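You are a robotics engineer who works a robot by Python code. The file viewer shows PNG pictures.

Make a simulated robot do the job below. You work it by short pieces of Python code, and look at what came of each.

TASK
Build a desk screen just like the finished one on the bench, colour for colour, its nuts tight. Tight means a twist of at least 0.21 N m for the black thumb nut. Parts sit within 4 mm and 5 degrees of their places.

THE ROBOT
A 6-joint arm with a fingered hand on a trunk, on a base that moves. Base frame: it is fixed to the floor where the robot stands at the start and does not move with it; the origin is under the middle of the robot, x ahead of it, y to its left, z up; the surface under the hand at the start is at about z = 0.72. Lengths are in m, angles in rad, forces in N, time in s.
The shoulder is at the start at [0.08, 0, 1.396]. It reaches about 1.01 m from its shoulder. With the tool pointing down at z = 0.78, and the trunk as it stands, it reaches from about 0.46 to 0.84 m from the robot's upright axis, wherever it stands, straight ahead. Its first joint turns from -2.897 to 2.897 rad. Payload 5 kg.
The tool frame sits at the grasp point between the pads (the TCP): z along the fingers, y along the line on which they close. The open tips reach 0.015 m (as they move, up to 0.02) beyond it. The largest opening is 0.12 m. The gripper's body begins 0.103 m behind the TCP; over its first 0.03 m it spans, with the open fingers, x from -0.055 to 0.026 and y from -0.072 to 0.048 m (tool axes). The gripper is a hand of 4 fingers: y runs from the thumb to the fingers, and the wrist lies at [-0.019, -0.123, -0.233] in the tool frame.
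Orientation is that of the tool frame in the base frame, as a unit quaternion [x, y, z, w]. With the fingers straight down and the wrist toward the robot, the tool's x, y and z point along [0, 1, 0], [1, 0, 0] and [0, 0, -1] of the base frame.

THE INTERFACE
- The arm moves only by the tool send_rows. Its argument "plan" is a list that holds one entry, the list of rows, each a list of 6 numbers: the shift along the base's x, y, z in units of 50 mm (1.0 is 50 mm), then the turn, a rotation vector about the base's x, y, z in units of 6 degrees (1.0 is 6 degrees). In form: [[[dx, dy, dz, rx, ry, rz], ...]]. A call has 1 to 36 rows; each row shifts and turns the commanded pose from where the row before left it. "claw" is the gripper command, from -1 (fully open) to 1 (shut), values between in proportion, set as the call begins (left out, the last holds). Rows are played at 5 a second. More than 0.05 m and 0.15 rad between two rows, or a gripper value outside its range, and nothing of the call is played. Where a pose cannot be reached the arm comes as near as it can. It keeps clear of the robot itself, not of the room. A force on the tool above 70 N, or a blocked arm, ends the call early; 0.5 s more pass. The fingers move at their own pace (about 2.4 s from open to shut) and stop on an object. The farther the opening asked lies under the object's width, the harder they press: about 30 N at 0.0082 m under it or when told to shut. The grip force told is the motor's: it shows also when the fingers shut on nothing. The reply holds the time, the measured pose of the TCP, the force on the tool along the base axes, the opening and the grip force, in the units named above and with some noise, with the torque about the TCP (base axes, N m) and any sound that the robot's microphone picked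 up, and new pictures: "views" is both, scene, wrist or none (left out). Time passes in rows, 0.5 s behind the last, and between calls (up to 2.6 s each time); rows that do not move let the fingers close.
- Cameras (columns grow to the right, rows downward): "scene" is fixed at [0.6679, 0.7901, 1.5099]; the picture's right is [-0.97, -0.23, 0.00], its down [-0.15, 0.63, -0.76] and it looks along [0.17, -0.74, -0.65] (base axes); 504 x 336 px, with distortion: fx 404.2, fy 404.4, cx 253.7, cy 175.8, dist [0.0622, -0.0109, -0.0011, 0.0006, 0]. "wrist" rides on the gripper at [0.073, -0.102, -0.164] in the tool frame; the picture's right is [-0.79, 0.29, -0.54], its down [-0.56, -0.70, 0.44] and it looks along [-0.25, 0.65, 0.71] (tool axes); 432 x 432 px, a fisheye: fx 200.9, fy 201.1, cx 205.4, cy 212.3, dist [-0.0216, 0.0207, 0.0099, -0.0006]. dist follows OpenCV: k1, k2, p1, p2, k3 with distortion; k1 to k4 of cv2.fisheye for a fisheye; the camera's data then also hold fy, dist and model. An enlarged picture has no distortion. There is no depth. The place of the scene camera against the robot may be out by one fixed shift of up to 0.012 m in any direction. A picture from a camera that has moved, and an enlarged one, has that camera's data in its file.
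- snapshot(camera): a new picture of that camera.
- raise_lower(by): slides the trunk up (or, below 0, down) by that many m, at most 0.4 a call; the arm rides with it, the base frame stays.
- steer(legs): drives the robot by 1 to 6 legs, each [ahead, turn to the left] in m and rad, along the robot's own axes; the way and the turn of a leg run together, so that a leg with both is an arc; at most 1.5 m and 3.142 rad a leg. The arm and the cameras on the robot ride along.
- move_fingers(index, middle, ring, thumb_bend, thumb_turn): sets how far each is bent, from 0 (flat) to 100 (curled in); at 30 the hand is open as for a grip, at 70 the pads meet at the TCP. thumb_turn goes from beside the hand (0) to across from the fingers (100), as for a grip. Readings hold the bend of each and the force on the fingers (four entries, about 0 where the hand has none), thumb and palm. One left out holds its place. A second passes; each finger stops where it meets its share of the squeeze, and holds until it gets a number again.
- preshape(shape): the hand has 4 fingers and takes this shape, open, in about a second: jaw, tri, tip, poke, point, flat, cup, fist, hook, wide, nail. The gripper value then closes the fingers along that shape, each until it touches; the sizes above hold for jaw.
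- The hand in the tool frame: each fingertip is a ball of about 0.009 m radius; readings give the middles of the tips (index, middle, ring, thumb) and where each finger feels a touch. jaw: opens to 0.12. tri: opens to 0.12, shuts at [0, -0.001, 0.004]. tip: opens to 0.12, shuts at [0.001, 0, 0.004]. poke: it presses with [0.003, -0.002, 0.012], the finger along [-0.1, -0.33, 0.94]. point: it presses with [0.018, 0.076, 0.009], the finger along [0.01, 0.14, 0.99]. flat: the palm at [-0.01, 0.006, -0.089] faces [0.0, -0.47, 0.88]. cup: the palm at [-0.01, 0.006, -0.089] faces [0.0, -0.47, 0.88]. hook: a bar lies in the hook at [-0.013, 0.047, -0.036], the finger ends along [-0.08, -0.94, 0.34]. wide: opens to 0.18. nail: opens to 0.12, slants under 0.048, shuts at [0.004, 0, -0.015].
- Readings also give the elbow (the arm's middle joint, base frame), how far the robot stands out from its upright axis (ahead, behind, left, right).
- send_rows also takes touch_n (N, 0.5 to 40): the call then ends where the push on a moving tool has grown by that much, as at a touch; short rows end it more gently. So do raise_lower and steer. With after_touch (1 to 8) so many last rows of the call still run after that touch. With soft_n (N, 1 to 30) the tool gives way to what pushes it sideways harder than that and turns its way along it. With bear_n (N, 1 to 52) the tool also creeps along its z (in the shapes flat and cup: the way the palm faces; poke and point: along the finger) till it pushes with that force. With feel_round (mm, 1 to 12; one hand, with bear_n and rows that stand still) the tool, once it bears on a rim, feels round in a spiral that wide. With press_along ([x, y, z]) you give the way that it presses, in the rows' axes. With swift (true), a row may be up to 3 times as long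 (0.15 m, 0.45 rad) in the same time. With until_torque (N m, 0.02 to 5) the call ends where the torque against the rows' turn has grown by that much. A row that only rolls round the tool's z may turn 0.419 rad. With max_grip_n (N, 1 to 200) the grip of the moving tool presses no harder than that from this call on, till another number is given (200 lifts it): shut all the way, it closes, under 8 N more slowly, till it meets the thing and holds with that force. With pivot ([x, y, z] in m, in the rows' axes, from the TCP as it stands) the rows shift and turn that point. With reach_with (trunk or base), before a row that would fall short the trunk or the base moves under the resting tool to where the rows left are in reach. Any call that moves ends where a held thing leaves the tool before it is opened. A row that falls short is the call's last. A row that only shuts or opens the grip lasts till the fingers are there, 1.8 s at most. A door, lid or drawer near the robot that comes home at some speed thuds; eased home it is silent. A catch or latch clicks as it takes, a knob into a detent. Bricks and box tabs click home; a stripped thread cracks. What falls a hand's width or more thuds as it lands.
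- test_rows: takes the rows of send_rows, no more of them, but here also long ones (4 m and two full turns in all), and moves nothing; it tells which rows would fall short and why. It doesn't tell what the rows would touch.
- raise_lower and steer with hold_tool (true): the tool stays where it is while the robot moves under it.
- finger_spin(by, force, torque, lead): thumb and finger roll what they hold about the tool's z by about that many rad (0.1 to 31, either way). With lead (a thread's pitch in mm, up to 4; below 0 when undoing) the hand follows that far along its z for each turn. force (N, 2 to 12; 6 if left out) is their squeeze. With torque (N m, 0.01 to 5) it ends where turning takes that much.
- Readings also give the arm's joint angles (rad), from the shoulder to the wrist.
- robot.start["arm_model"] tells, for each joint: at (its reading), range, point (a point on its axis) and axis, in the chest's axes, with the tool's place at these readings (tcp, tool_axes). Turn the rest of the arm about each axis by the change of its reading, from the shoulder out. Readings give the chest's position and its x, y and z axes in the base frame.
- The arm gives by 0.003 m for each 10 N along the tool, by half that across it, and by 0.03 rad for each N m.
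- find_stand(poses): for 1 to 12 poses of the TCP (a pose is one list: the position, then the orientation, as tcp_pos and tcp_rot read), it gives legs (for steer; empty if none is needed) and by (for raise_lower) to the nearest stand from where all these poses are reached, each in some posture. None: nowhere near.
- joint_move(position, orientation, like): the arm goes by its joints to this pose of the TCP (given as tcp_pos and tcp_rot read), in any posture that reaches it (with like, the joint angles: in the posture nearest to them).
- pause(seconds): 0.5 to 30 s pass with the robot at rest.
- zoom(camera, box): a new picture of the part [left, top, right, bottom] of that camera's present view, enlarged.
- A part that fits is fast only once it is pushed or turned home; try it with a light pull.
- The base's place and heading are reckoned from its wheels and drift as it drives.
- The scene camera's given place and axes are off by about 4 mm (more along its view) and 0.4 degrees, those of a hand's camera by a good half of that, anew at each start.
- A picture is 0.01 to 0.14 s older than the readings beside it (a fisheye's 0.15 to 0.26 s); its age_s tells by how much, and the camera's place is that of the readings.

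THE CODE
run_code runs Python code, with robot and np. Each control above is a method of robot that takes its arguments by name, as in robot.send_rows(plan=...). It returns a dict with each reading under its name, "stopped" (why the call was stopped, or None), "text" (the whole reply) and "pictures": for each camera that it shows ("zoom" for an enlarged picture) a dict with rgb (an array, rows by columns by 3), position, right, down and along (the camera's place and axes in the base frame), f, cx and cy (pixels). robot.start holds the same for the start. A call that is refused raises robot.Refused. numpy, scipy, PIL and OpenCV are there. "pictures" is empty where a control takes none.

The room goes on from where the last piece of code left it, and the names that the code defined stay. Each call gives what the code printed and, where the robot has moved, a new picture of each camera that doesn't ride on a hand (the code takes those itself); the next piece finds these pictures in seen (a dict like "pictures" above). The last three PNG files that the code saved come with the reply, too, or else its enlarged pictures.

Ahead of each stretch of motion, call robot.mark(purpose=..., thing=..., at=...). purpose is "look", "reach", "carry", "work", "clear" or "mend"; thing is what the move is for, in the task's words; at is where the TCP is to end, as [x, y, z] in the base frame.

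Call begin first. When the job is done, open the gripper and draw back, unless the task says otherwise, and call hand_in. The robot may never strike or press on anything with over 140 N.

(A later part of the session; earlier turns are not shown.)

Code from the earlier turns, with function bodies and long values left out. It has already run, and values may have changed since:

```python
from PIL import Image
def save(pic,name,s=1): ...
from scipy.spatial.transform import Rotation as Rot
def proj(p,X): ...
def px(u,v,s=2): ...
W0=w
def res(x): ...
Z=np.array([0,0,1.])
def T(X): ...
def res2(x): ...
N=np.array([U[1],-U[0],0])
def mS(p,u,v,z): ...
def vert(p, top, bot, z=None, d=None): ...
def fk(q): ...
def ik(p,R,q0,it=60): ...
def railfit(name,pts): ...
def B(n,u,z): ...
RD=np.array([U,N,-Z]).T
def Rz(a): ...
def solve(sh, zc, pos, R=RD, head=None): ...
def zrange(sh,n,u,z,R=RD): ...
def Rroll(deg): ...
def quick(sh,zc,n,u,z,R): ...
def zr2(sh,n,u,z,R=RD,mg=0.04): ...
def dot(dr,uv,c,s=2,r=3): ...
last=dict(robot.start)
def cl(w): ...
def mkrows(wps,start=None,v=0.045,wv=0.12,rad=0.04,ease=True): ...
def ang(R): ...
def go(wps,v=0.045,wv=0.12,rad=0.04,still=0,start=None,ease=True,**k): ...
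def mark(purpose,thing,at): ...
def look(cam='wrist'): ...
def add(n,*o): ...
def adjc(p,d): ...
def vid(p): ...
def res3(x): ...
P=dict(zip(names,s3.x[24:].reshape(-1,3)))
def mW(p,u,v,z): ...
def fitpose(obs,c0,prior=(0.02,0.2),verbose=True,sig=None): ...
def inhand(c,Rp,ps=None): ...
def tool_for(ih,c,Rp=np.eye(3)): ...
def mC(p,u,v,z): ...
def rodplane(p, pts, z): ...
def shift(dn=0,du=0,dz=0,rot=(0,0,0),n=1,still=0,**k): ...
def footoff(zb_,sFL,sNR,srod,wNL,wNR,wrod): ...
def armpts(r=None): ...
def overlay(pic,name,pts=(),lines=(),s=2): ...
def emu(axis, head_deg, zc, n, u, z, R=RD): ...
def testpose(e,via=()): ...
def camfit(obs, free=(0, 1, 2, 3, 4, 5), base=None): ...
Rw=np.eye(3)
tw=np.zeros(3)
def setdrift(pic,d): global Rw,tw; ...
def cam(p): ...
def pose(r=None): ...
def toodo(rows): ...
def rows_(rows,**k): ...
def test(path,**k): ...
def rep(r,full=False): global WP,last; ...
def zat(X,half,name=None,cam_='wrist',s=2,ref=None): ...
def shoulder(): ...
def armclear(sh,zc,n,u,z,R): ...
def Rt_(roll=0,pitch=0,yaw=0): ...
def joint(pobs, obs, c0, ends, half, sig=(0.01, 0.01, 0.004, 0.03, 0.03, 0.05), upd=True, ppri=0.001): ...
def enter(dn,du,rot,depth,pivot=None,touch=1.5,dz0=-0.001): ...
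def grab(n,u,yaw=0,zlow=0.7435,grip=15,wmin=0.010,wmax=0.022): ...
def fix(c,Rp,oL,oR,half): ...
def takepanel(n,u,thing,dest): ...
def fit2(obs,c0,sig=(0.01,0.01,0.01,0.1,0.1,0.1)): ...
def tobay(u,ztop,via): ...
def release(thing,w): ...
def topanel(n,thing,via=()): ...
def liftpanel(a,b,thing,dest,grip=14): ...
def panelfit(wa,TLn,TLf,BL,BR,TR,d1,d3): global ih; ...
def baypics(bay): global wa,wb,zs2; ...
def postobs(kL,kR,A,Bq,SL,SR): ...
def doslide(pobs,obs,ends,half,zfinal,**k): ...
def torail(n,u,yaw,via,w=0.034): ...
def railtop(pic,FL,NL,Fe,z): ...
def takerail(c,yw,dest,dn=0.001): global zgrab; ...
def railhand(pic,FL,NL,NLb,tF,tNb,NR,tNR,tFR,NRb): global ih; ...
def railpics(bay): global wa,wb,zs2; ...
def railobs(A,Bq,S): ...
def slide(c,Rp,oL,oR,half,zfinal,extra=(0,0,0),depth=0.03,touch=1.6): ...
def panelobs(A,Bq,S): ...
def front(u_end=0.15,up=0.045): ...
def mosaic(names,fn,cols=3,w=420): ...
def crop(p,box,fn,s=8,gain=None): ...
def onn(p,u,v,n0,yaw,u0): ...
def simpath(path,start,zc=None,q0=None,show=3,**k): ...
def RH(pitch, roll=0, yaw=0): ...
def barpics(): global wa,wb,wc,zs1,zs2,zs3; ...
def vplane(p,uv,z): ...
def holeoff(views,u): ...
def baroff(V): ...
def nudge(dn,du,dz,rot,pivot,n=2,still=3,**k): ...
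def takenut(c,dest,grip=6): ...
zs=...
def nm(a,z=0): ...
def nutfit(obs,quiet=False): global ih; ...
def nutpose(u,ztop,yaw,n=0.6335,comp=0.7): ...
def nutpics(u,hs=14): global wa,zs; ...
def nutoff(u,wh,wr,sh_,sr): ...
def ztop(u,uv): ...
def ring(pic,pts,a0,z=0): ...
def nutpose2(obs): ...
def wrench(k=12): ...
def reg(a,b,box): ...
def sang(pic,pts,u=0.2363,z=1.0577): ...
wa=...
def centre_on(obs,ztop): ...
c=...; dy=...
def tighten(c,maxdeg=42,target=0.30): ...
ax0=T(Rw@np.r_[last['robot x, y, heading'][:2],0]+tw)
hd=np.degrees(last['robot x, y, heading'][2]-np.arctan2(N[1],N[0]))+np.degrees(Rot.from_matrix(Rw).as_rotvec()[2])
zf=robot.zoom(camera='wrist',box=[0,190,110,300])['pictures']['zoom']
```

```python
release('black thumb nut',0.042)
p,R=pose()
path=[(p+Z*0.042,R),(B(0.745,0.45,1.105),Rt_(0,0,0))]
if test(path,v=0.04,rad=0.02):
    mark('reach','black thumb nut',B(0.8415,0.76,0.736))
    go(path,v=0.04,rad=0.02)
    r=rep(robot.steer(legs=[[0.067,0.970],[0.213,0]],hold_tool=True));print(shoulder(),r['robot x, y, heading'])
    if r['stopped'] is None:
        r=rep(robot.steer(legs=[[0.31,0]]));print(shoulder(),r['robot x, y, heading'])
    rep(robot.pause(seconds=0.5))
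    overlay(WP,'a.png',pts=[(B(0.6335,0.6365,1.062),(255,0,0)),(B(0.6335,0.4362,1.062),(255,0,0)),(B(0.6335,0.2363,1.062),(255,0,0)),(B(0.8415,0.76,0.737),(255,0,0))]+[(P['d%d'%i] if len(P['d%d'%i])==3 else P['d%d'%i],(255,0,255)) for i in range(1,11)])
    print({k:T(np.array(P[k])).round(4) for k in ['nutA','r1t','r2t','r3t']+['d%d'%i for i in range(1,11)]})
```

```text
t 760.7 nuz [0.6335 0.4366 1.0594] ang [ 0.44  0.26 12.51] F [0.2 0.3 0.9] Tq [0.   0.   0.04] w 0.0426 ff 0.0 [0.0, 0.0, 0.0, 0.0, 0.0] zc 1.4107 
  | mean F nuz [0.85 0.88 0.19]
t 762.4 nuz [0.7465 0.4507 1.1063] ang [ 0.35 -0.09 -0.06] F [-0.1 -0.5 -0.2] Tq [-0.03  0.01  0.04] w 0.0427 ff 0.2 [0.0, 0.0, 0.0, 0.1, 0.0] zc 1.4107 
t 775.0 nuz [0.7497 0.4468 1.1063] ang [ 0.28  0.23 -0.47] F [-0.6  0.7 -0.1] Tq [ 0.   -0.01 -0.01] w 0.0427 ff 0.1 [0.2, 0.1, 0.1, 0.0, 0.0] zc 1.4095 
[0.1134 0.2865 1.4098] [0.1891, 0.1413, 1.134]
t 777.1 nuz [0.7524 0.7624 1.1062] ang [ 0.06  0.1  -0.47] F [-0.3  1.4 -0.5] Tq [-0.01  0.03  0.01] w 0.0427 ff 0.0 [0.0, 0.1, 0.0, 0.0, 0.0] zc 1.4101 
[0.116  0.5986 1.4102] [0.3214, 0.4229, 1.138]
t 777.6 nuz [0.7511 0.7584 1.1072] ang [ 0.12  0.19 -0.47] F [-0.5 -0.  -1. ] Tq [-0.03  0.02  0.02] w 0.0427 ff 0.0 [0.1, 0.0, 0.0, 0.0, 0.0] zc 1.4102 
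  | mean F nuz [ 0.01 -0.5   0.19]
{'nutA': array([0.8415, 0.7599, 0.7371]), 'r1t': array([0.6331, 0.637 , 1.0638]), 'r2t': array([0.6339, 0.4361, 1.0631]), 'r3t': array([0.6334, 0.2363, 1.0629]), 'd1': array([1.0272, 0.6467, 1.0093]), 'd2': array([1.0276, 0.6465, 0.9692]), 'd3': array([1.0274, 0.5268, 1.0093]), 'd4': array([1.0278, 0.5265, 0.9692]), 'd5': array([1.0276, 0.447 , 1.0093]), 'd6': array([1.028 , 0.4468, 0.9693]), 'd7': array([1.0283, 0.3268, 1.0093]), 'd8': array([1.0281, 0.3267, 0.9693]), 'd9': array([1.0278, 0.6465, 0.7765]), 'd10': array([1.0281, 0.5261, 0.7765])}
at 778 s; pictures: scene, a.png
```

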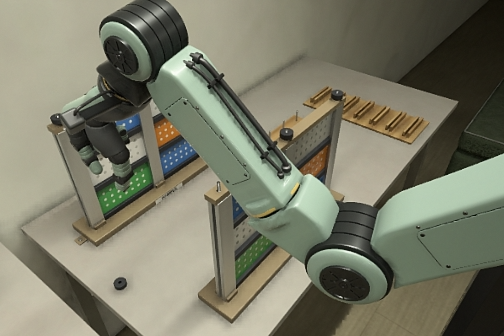

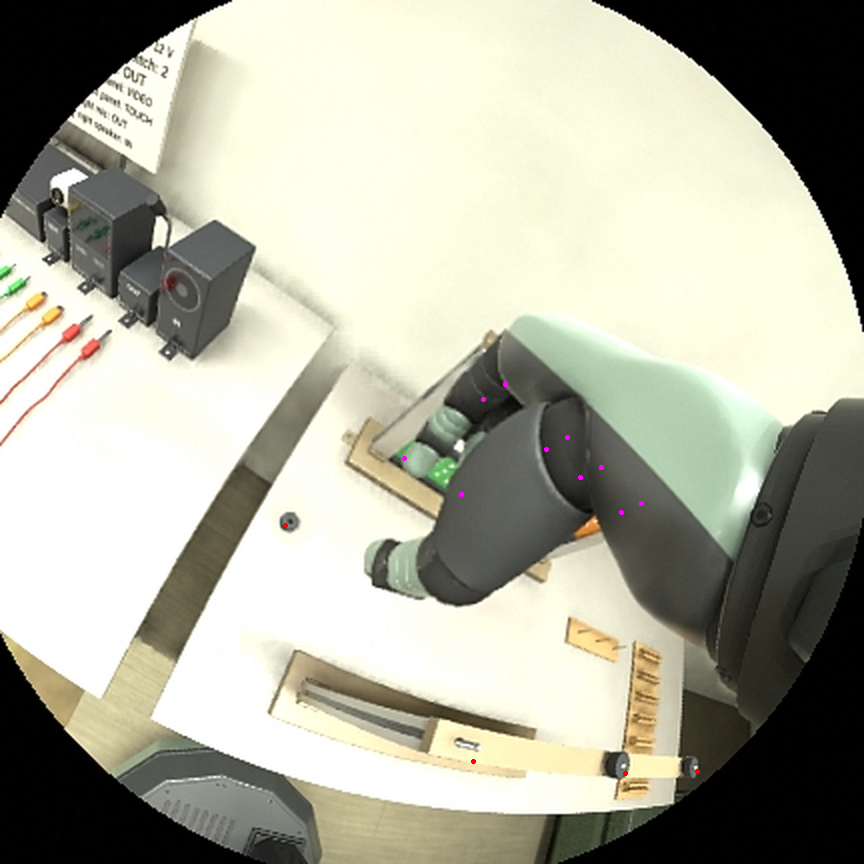

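```python
def zpx(cx,cy,h):
    return robot.zoom(camera='wrist',box=[int(cx-h),int(cy-h),int(cx+h),int(cy+h)])['pictures']['zoom']
lz=[zpx(144,261,18),zpx(234,373,18),zpx(310,383,18),zpx(346,384,18)]
M=Image.new('RGB',(864,864))
for i,q in enumerate(lz): M.paste(Image.fromarray(q['rgb']),(432*(i%2),432*(i//2)))
M.save('a.png')
```

```text
at 778 s; pictures: a.png
```

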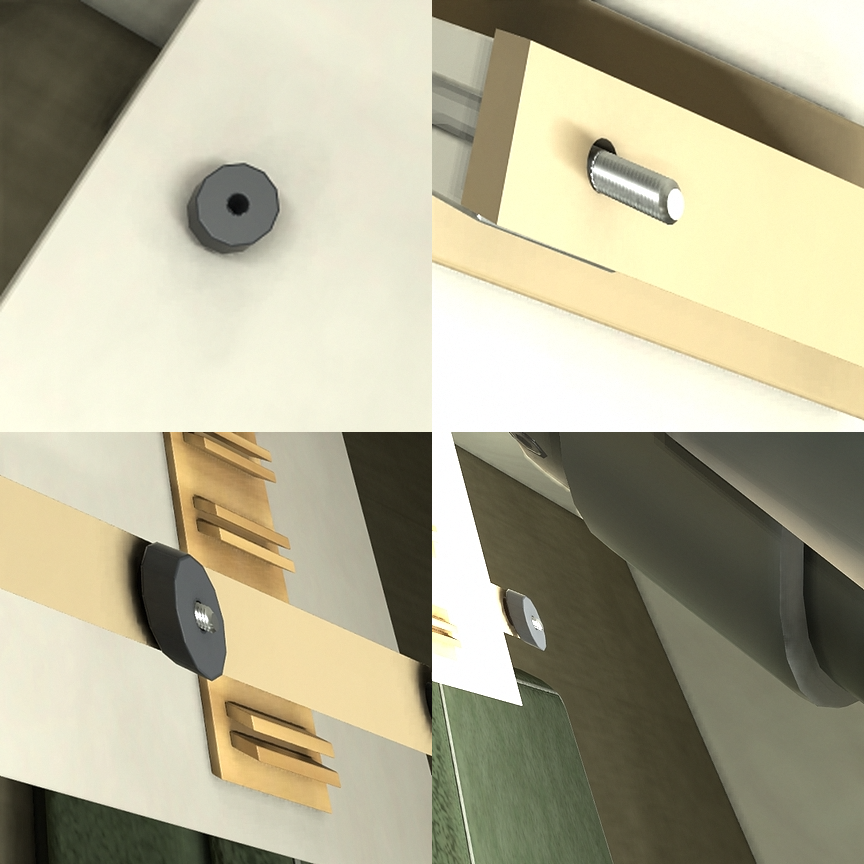

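```python
LO=[(B(0.8415,0.7599,0.737),lz[0],238*2+.5,204*2+.5),(B(0.6333,0.6367,1.0625),lz[1],244*2+.5,204*2+.5),(B(0.6336,0.4362,1.0625),lz[2],212*2+.5,188*2+.5),(B(0.6334,0.2363,1.0625),lz[3],107*2+.5,189*2+.5)]
camfit(LO);d=camfit(LO,(0,1,2,5));d2=camfit(LO,(0,1,5))
print(T(pose()[0]))
setdrift(lz[0],d2);print(T(pose()[0]),ang(pose()[1]),shoulder())
print([ (proj(cam(p),X)[0]-px(u,v)).round(1) for X,p,u,v in LO])
cs=np.array([mC(lz[0],2*q[0]+.5,2*q[1]+.5,0.737)[:2] for q in [(226,164),(246,163),(266,172),(277,190),(280,209),(271,229),(254,242),(233,245),(212,236),(200,219),(198,198),(208,177)]]);cs-=cs.mean(0)
print((np.degrees(np.arctan2(cs[:,1],cs[:,0]))%30).round(1))
```

```text
shift [-0.0122  0.0042  0.0022] turn deg [-0.14 -0.05  0.7 ] rms px 1.02
shift [-0.0116  0.0035  0.0027] turn deg [0.   0.   0.62] rms px 1.25
shift [-0.0116  0.0013  0.    ] turn deg [0.   0.   0.56] rms px 3.5
[0.7511 0.7584 1.1072]
[0.7401 0.761  1.1069] [0.1226 0.1936 0.    ] [0.1066 0.5945 1.4101]
[array([-3. , -5.4]), array([0.6, 0.7]), array([ 6.2, -1.5]), array([3.7, 2.1])]
[18.6 20.6 19.7 19.5 21.9 20.5 20.2 20.7 19.6 21.3 22.3 19.7]
at 778 s; pictures: none, as the robot has not moved
```

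```python
d[2]=0;setdrift(lz[0],d);sh=tuple(shoulder()[:2]);print(sh,T(pose()[0]))
Rn=Rt_(0,0,-24.6)
print(zr2(sh,0.8415,0.76,0.735,Rn),[armclear(sh,1.41,0.8415,0.76,z,Rn)[1][2] for z in (1.02,0.95,0.86)],armclear(sh,1.32,0.8415,0.76,0.735,Rn))
path=[(B(0.8415,0.76,1.03),Rn),(B(0.8415,0.76,0.86),Rn)]
if test(path,v=0.045,rad=0.05):
    mark('reach','black thumb nut',B(0.8415,0.76,0.736))
    go(path,v=0.045,rad=0.05)
    rep(robot.raise_lower(by=-0.09));rep(robot.pause(seconds=0.5))
    wa=zat(B(0.8415,0.76,0.74),36,'a.png');zs=zat(B(0.8415,0.76,0.755),26,'b.png','scene')
```

```text
(np.float64(0.10672468659002025), np.float64(0.5962192711770494)) [0.7401 0.7633 1.1069]
(1.0, 1.33) [0.185, 0.153, 0.119] (array([0.41, 0.97]), [0.483, 0.293, 0.102], array([0.408, 0.693, 1.061]))
t 780.8 nuz [0.8436 0.7599 0.8611] ang [ -0.16  -0.04 -24.64] F [-0.3  0.5  0.3] Tq [ 0.02  0.02 -0.03] w 0.0427 ff 0.0 [0.1, 0.1, 0.0, 0.0, 0.0] zc 1.4107 
t 782.5 nuz [0.8435 0.7603 0.7724] ang [ -0.06  -0.1  -24.38] F [-0.1 -0.3 -0.6] Tq [-0.01  0.03 -0.01] w 0.0427 ff 0.2 [0.0, 0.1, 0.0, 0.0, 0.1] zc 1.3211 
t 783.0 nuz [0.8428 0.7606 0.7719] ang [  0.     0.   -24.49] F [ 0.3 -0.5 -1.1] Tq [-0.   -0.01  0.  ] w 0.0427 ff 0.1 [0.0, 0.1, 0.0, 0.0, 0.0] zc 1.3211 
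  | mean F nuz [ 0.17 -0.24  0.27]
at 783 s; pictures: scene, a.png, b.png
```

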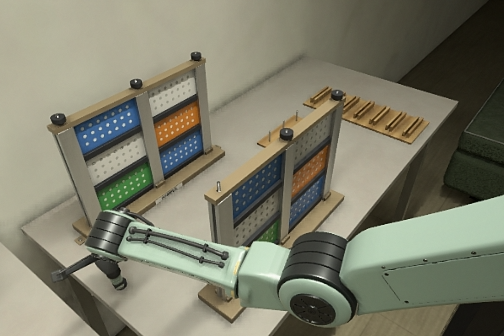

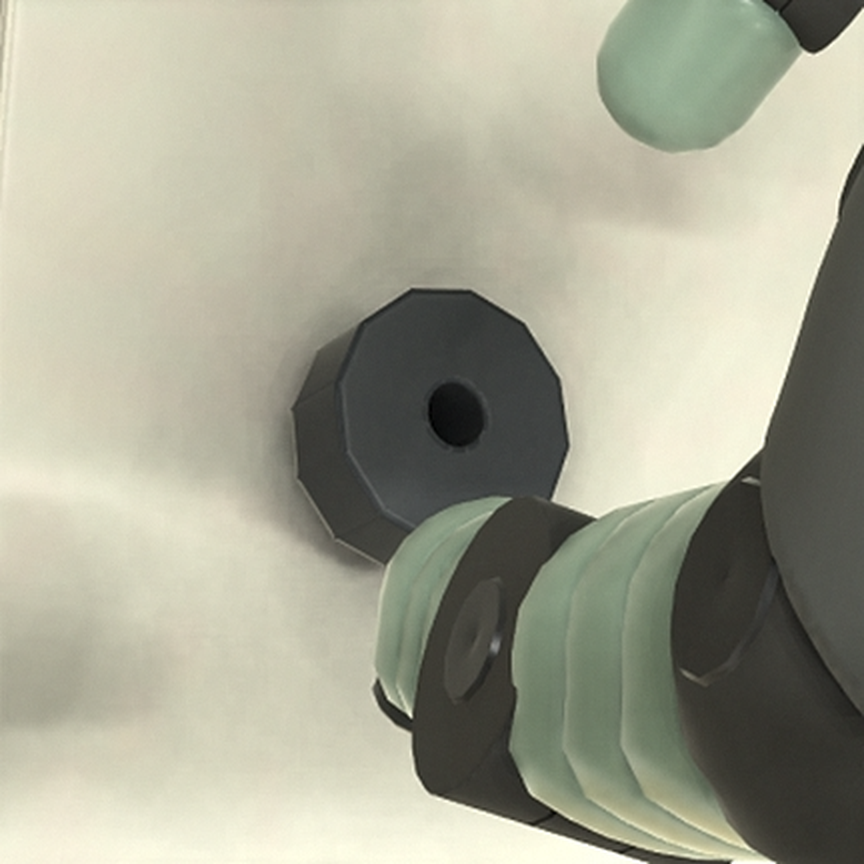

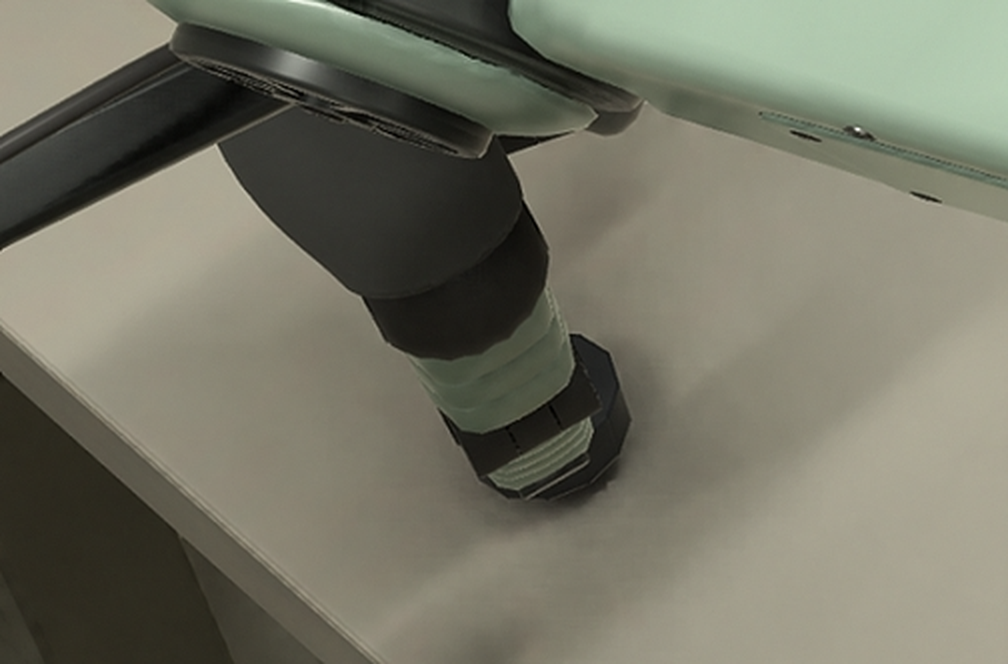

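```python
c=mC(wa,458,414,0.737)
cf,Rf=fit2(ring(wa,[(380,513),(346,453),(337,384),(360,325),(412,288),(471,290),(525,322),(560,379),(570,445)],-24.6+165)+[((0,0,0),wa,458,414)],c,sig=(0.02,0.02,0.01,0.005,0.005,0.5))
print(c,cf)
c=(c+cf)/2+T(pose()[1]@np.array([-0.0012,0,0]))
if np.linalg.norm(c[:2]-[0.8415,0.76])<0.006 and takenut(c,B(0.6335,0.6365,1.078),grip=8):
    rep(robot.raise_lower(by=0.17));rep(robot.pause(seconds=0.5))
    wa=zat(pose()[0]-Z*0.003,30,'a.png')
```

```text
centre [0.8413 0.7585 0.7368] lean [-0.05 -0.01  0.98] scene shift [0. 0. 0.] res [1.  0.6 0.6 1.  0.4 0.3 0.3 0.1 0.1 0.5]
[0.8413 0.7584 0.737 ] [0.8413 0.7585 0.7368]
t 783.9 nuz [0.8421 0.7555 0.7445] ang [  0.     0.   -24.49] F [ 0.1 -0.5  0.6] Tq [-0.02 -0.02  0.02] w 0.0427 ff 0.1 [0.0, 0.0, 0.0, 0.0, 0.0] zc 1.3211 
t 785.7 nuz [0.8407 0.7576 0.7375] ang [ -0.06  -0.1  -24.49] F [-1.1 -0.3  1.6] Tq [-0.02 -0.02 -0.02] w 0.0426 ff 0.2 [0.8, 0.0, 0.1, 0.1, 0.0] zc 1.321 STOP
  | touch: [[0.0033, 0.0326, 0.0159], -, -, -]
  | stopped in row 5: the force on the tool changed by as much as was asked; the commanded pose now lies on the row's line, as far along as the tool got
t 788.2 nuz [0.8405 0.7574 0.7376] ang [ -0.06  -0.1  -24.49] F [0.2 0.2 2.2] Tq [-0.   -0.04  0.02] w 0.0204 ff 8.2 [8.6, 0.1, 0.1, 0.1, 6.8] zc 1.3211 
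  | touch: [[0.0022, 0.0119, 0.0067], -, -, [0.0009, -0.0165, 0.0021]]
[[0.0026, 0.0168, 0.0053], [-0.0111, -0.0022, -0.0688], [-0.0329, -0.0063, -0.077], [-0.0002, -0.0224, 0.0027]]
at 788 s; pictures: scene
```

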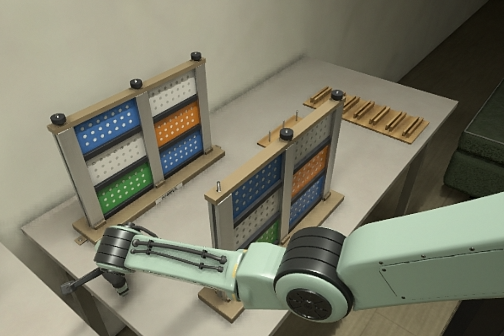

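```python
mark('carry','black thumb nut',B(0.6335,0.6365,1.078))
rep(robot.raise_lower(by=0.17));rep(robot.pause(seconds=0.5))
wa=zat(pose()[0]-Z*0.003,30,'a.png')
```

```text
t 790.9 nuz [0.8415 0.7554 0.9046] ang [ -0.16  -0.04 -24.49] F [-0.1 -0.6 -0.2] Tq [ 0.   -0.03 -0.01] w 0.0203 ff 8.2 [6.6, 0.0, 0.1, 0.0, 6.6] zc 1.4897 
  | touch: [[0.0009, 0.0108, 0.0052], -, -, [0.001, -0.0163, 0.0026]]
t 791.4 nuz [0.8411 0.7553 0.9051] ang [ -0.1    0.06 -24.49] F [ 0.5 -0.2  0.2] Tq [ 0.   -0.01  0.01] w 0.0203 ff 7.8 [6.7, 0.0, 0.0, 0.1, 6.6] zc 1.4897 
  | mean F nuz [-0.29  0.27  0.  ]
  | touch: [[0.0002, 0.0101, 0.0044], -, -, [0.0009, -0.0156, 0.0034]]
at 791 s; pictures: scene, a.png
```

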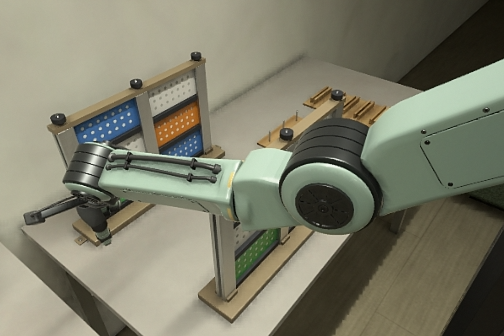

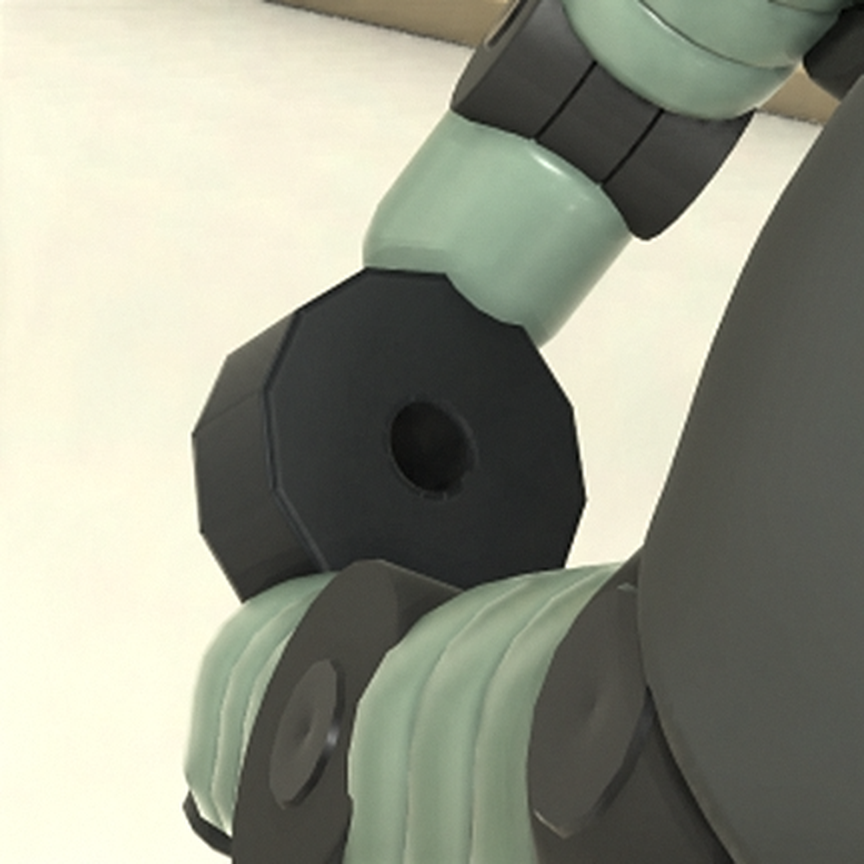

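```python
obs=ring(wa,[(277,484),(266,392),(297,311),(366,266),(444,273),None,(573,407),(587,497)],110.5)+ring(wa,[(200,531),(192,435),(227,356)],110.5,-0.011)+[((0,0,0),wa,432,448)]
c,ax=nutfit(obs)
pt,Rt=nutpose(0.6365,1.085,45);print(T(pt),ang(Rt))
path=[(B(0.80,0.745,1.11),Rt_(0,0,0)),(pt+Z*0.028,Rt),(pt,Rt)]
o=simpath(path,pose(),v=0.045,rad=0.04,show=0)
if test(path,v=0.045,rad=0.04):
    go(path,v=0.045,rad=0.04,still=3);nutpics(0.6365,19)
```

```text
centre [0.8382 0.7581 0.9048] lean [ 0.37  0.31 -0.8 ] scene shift [0. 0. 0.] res [1.1 0.8 0.7 0.3 0.7 0.5 0.3 0.3 0.2 0.3 0.8]
axis lean about N,U deg [0.37 0.31]
in hand: top centre [ 0.0013 -0.0038  0.0003] axis [-0.006  0.007 -1.   ]
[0.6371 0.6382 1.0853] [-0.1044 -0.3484 44.9999]
rows 14 max step [0.06 0.06 0.2  0.1  0.11 0.17] margin [1.16 1.37 0.59 2.34 0.16 2.07]
t 794.8 nuz [0.6368 0.6412 1.0847] ang [-0.05 -0.52 45.01] F [-0.5  0.3 -0.4] Tq [0.02 0.02 0.04] w 0.0202 ff 8.2 [6.5, 0.1, 0.0, 0.0, 6.5] zc 1.4887 
  | mean F nuz [ 0.1  -0.21 -0.27]
  | touch: [[0.0004, 0.0105, 0.0048], -, -, [0.0003, -0.0145, 0.003]]
at 795 s; pictures: scene, a.png, b.png
```

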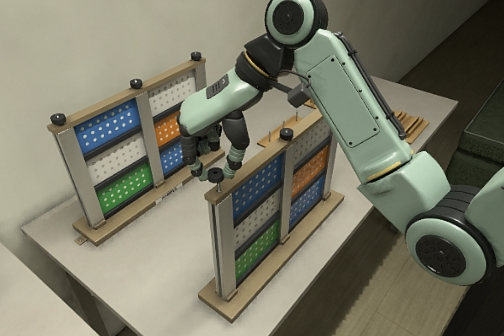

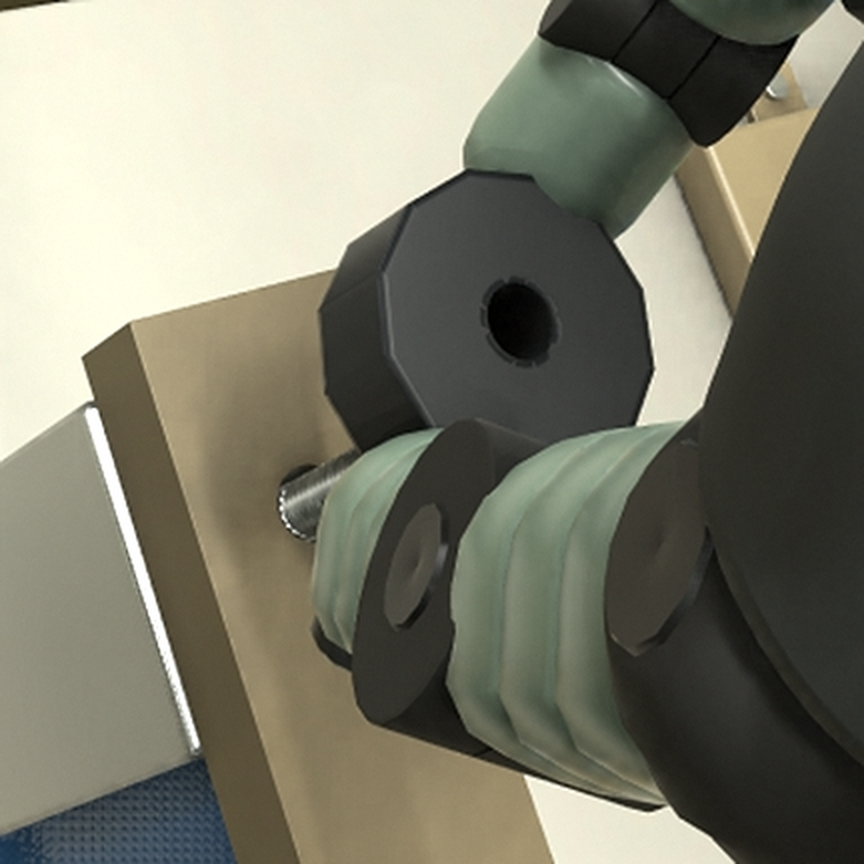

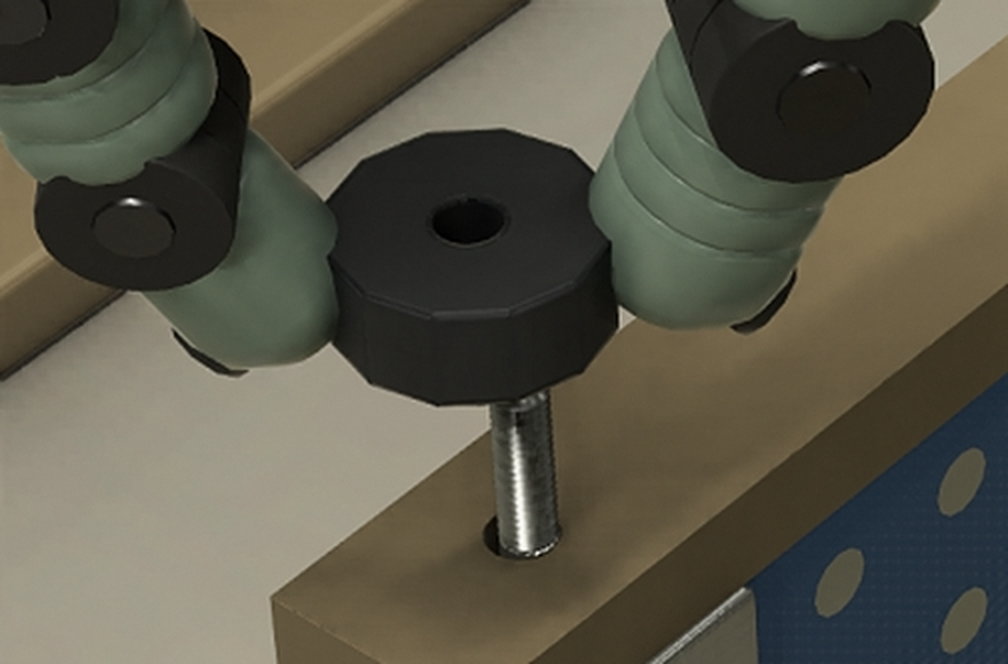

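```python
o=nutoff(0.6365,(521,321),(295,513),(469,220),(521,420))
print('tip',ztop(0.6365,(519,396)))
if np.abs(o).max()<0.006:
    d=B(-o[0],-o[1],-0.001)/0.05
    r=rows_([[d[0],d[1],d[2],0,0,0],[0,0,-0.02,0,0,0]]+[[0,0,-0.05,0,0,0]]*9,touch_n=2.2)
    rep(robot.pause(seconds=0.5))
    nutpics(0.6365,19)
```

```text
normal [-0.13  0.99] off mm 5.41 hole z 1.0841 rod off abs mm -2.15
   normal [0.71 0.71] off mm 3.5 hole z 1.0833 rod off abs mm 0.04
nut - rod mm [-0.44  5.4 ]
tip 1.0610363952241066
t 797.7 nuz [0.6374 0.6339 1.064 ] ang [-0.05 -0.52 45.01] F [-0.1  1.4 -0.6] Tq [-0.01  0.02  0.  ] w 0.0204 ff 7.8 [6.6, 0.0, 0.0, 0.0, 6.6] zc 1.4887 STOP
  | touch: [[0.0011, 0.0108, 0.005], -, -, [0.0019, -0.0149, 0.0028]]
  | stopped in row 11: the force on the tool changed by as much as was asked; the commanded pose now lies on the row's line, as far along as the tool got
t 798.2 nuz [0.6375 0.6339 1.0641] ang [-0.05 -0.52 45.01] F [ 0.3  0.9 -0.6] Tq [-0.01  0.02  0.  ] w 0.0204 ff 7.3 [6.7, 0.0, 0.0, 0.1, 6.7] zc 1.4887 
  | mean F nuz [-0.84  0.48 -0.39]
  | touch: [[0.0006, 0.0116, 0.0055], -, -, [0.0024, -0.0149, 0.0031]]
at 798 s; pictures: scene, a.png, b.png
```

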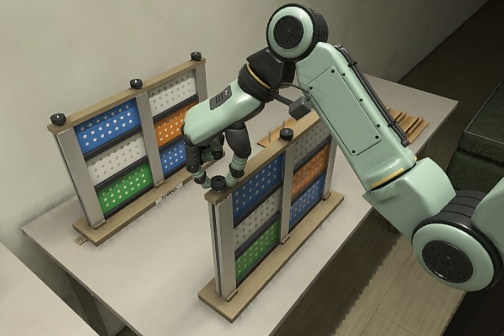

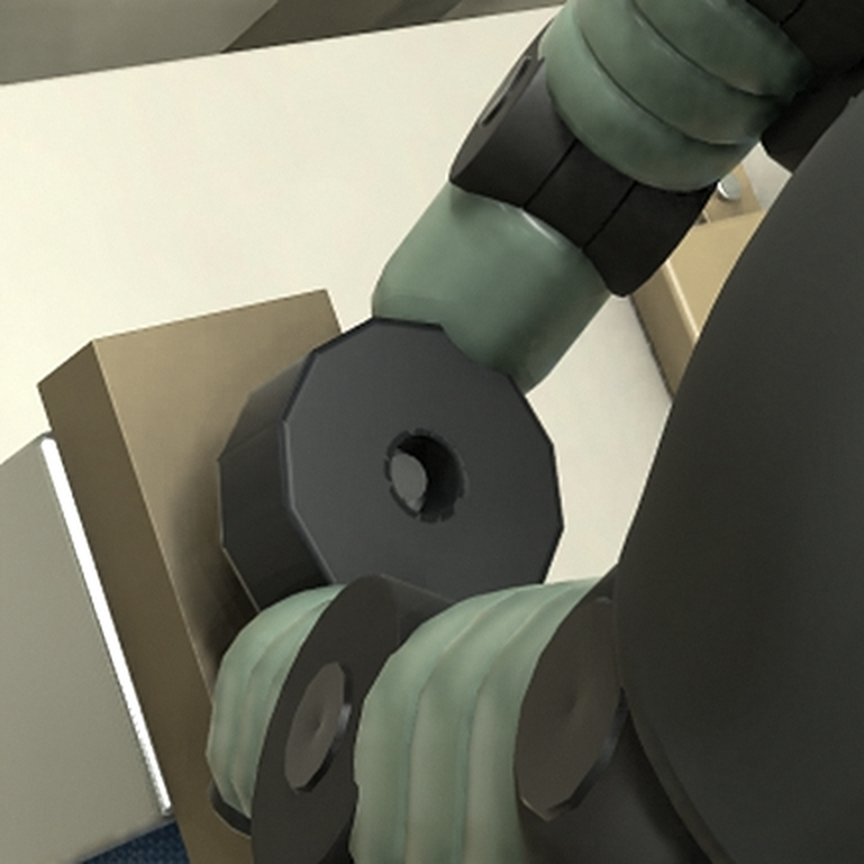

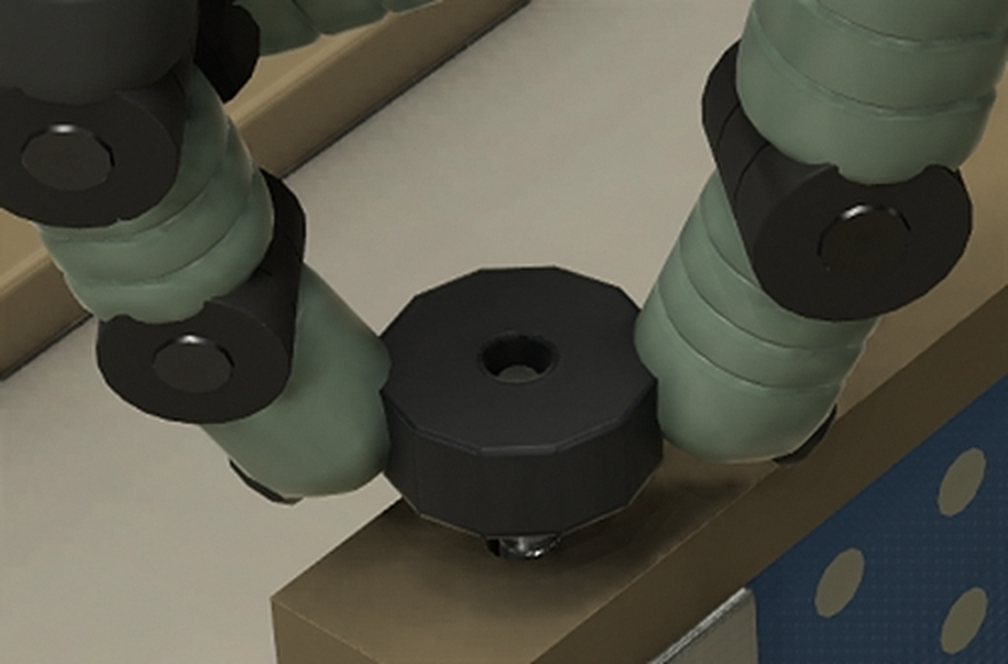

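```python
obs=ring(wa,[(292,510),(283,426),(311,353),(373,316),(442,324),None,(553,446),(564,526)],180)+ring(wa,[(222,541),(218,461),(249,393)],180,-0.011)+[((0,0,0),wa,426,475)]
p,R=pose();t=T(p)
c,Rp=fit2(obs,t,sig=(0.02,0.02,0.005,0.02,0.02,0.5));print((c-t)*1000)
if np.abs(c-t)[:2].max()<0.006:
    mark('work','black thumb nut',B(c[0],c[1],1.058))
    d=B(c[0]-t[0]+0.0003,c[1]-t[1]+0.0005,1.0615-t[2])/0.05;rv=B(*np.degrees(T(Rot.from_matrix(Rt_(0,0,45)@R.T).as_rotvec())))/6
    rows_([[0]*6,[0]*6,[d[0],d[1],d[2],*rv],[0]*6,[0]*6],claw=cl(0.034),max_grip_n=200)
    nutpics(0.6365,19)
```

```text
centre [0.6341 0.6333 1.0622] lean [ 0.78  0.15 -2.01] scene shift [0. 0. 0.] res [0.8 1.2 0.8 0.4 0.8 0.8 0.4 1.6 0.3 0.1 0. ]
[-3.3243 -0.6418 -1.9234]
t 800.4 nuz [0.6356 0.6342 1.0614] ang [-0.1   0.06 45.01] F [ 0.6 -0.2  0.9] Tq [ 0.03 -0.02  0.04] w 0.0359 ff 0.1 [0.1, 0.0, 0.1, 0.1, 0.0] zc 1.4887 
  | mean F nuz [ 0.14  0.18 -0.16]
at 800 s; pictures: scene, a.png, b.png
```

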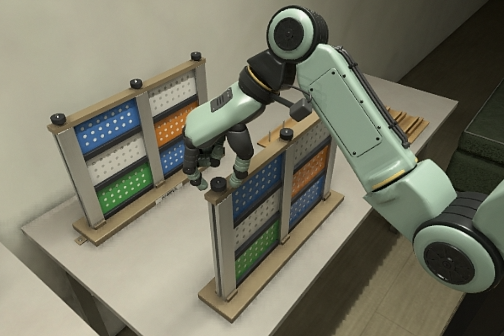

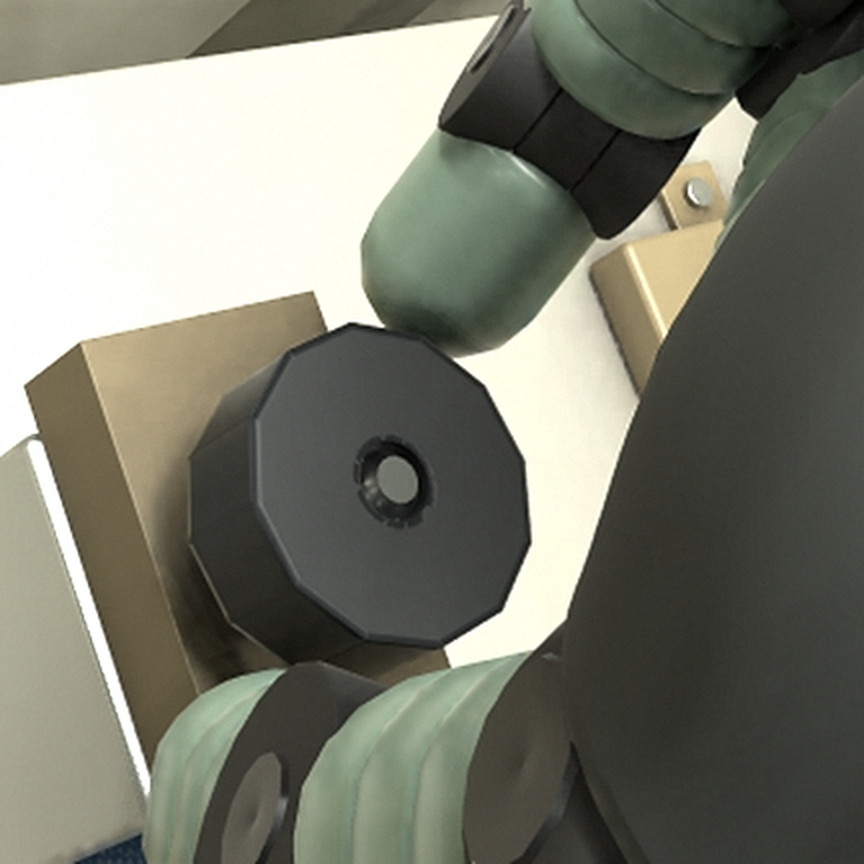

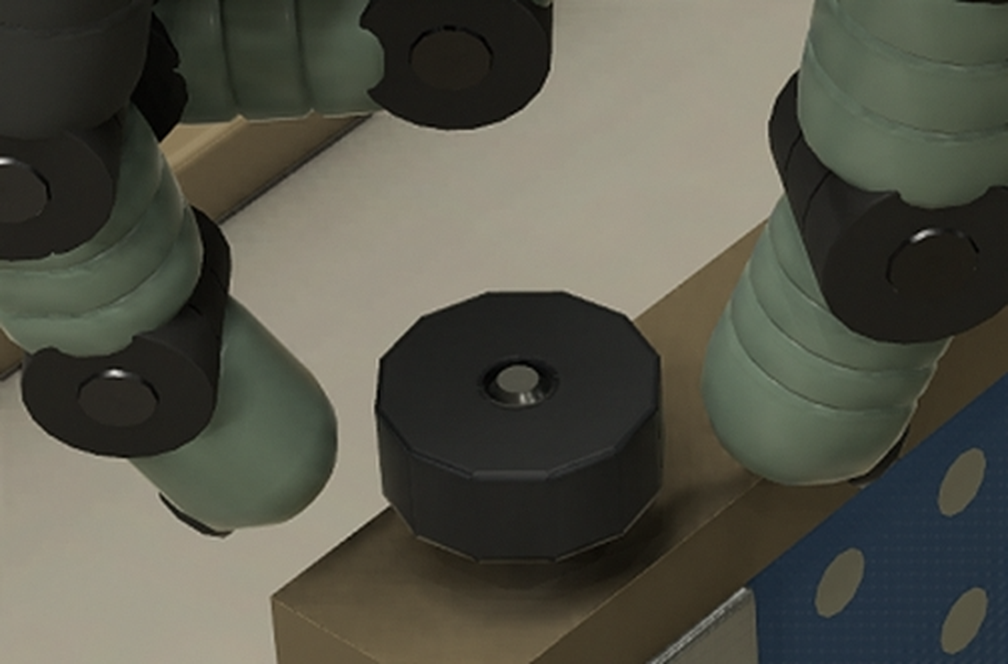

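```python
obs=ring(wa,[(435,647),(361,637),(295,583),(255,503),(254,419),(289,352),(352,322),None,(485,386),(525,461),(531,542),(501,609)],270)+ring(wa,[(229,621),(190,542),(190,461)],210,-0.011)+[((0,0,0),wa,396,481)]
t=T(pose()[0]);c,Rp=fit2(obs,t,sig=(0.02,0.02,0.005,0.005,0.005,0.5));print((c-t)*1000)
dz=c[2]-t[2]-0.0005
if np.abs(c-t).max()<0.005:
    if abs(dz)>0.001: shift(0.5*(c[0]-t[0]),0.5*(c[1]-t[1]),dz,n=1)
    r=rep(robot.finger_spin(by=21.5,force=6,torque=0.09,lead=1.0))
    nutpics(0.6365,19)
```

```text
centre [0.6337 0.6341 1.0593] lean [ 0.01 -0.09 -6.43] scene shift [0. 0. 0.] res [1.4 1.  0.4 0.2 0.7 0.1 0.5 0.4 0.4 0.3 0.4 0.1 0.1 0.8 0.4]
[-1.8604 -0.127  -2.1487]
t 801.0 nuz [0.6339 0.6344 1.0579] ang [-0.1   0.06 45.01] F [ 0.6 -0.3 -0.2] Tq [-0.01 -0.06  0.01] w 0.0359 ff 0.2 [0.0, 0.0, 0.0, 0.1, 0.0] zc 1.4887 
t 874.2 nuz [0.6561 0.6039 1.0588] ang [ -0.44  -0.69 -39.67] F [  9.6 -16.3   4.9] Tq [0.01 0.04 0.21] w 0.0356 ff 0.1 [0.0, 0.0, 0.0, 0.1, 17.7] zc 1.4882 STOP
  | mean F nuz [ 7.06 -9.54  1.93]
  | touch: [-, -, -, [0.0012, -0.0359, 0.0061]]
  | fingers rolled: 20.543
  | strokes: 29
  | stopped: the twist at the wrist rose to the torque asked for
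at 874 s; pictures: scene, a.png, b.png
```

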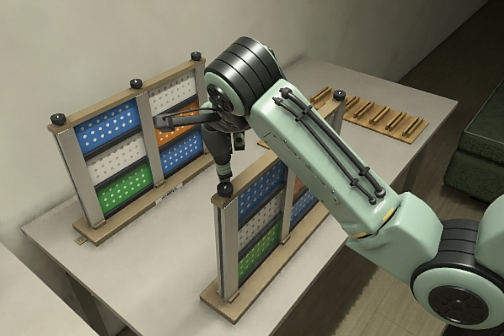

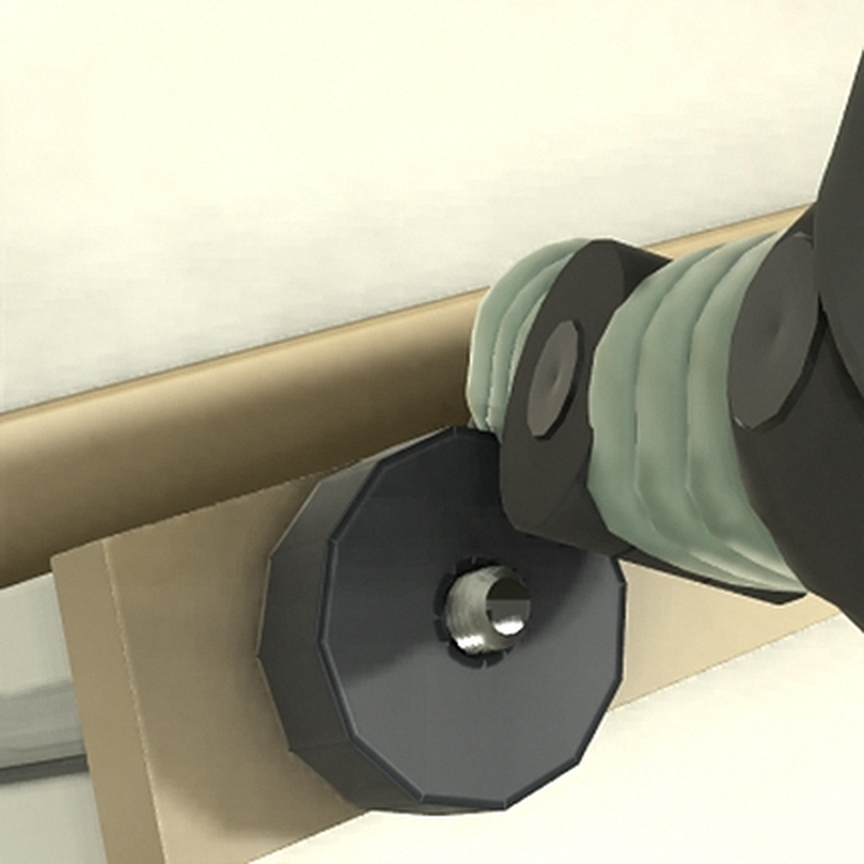

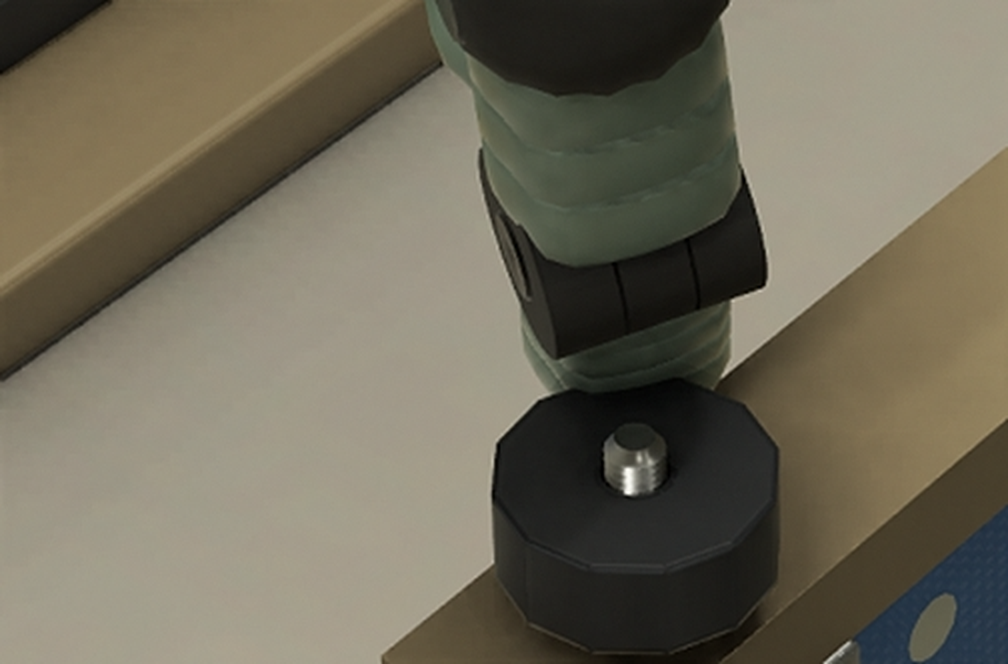

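```python
print(last['text'])
def baselines(col=(255,0,255)):
    q=[(0.584,0.676),(0.682,0.676),(0.682,0.199),(0.584,0.199)];L=[(B(*q[i],0.7414),B(*q[(i+1)%4],0.7414),col) for i in range(4)]
    return L+[(B(0.584,0.676,0.721),B(0.584,0.199,0.721),col),(B(0.584,0.676,0.721),B(0.682,0.676,0.721),col)]+[(B(0.6212,u+0.0177,0.7414),B(0.6212,u+0.0177,1.0298),col) for u in(0.6365,0.4362,0.2363)]
zq=zat(B(0.62,0.62,0.76),45,None,'scene');overlay(zq,'a.png',lines=baselines())
zq2=zat(B(0.62,0.24,0.75),30,None,'scene');overlay(zq2,'b.png',lines=baselines())
zq3=zat(B(0.63,0.5,0.93),120,None,'scene');overlay(zq3,'c.png',lines=baselines(),pts=[(B(0.6335,u,1.0625),(255,0,0)) for u in(0.6365,0.4362,0.2363)])
```

```text
t: 874.2
tcp_pos: [0.8555, 0.2664, 1.0588]
tcp_rot: [0.976, 0.216, 0.0, 0.007]
wrist_force: [1.9, -18.8, 4.9]
mean force: [2.41, -11.62, 1.93]
ft_torque: [0.03, 0.03, 0.21]
gripper_width: 0.0356
finger_force: 0.1
shape: tip
bend: [58.0, 93.0, 95.0, 59.0, 100.0]
finger forces: [0.0, 0.0, 0.0, 0.1, 17.7, 0.0]
fingertips: [[0.0009, 0.0256, 0.0049], [-0.0106, -0.0054, -0.0572], [-0.0329, -0.0075, -0.0656], [-0.0018, -0.026, 0.003]]
touch: [-, -, -, [0.0012, -0.0359, 0.0061]]
joint angles: [1.403, 0.297, 0.0, 1.939, -0.499, -1.747, 0.651]
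elbow: [0.5043, 0.453, 1.1126]
trunk travel left (down, up): [-0.769, 0.071]
robot x, y, heading: [0.3176, 0.4245, 1.133]
stands out: [0.296, 0.296, 0.338, 0.604]
chest position: [0.3203, 0.4179, 1.4882]
chest axes: [[0.423, 0.9061, 0.0024], [-0.9061, 0.423, 0.0011], [0.0, -0.0026, 1.0]]
fingers rolled: 20.543
strokes: 29
stopped: the twist at the wrist rose to the torque asked for
at 874 s; pictures: a.png, b.png, c.png
```

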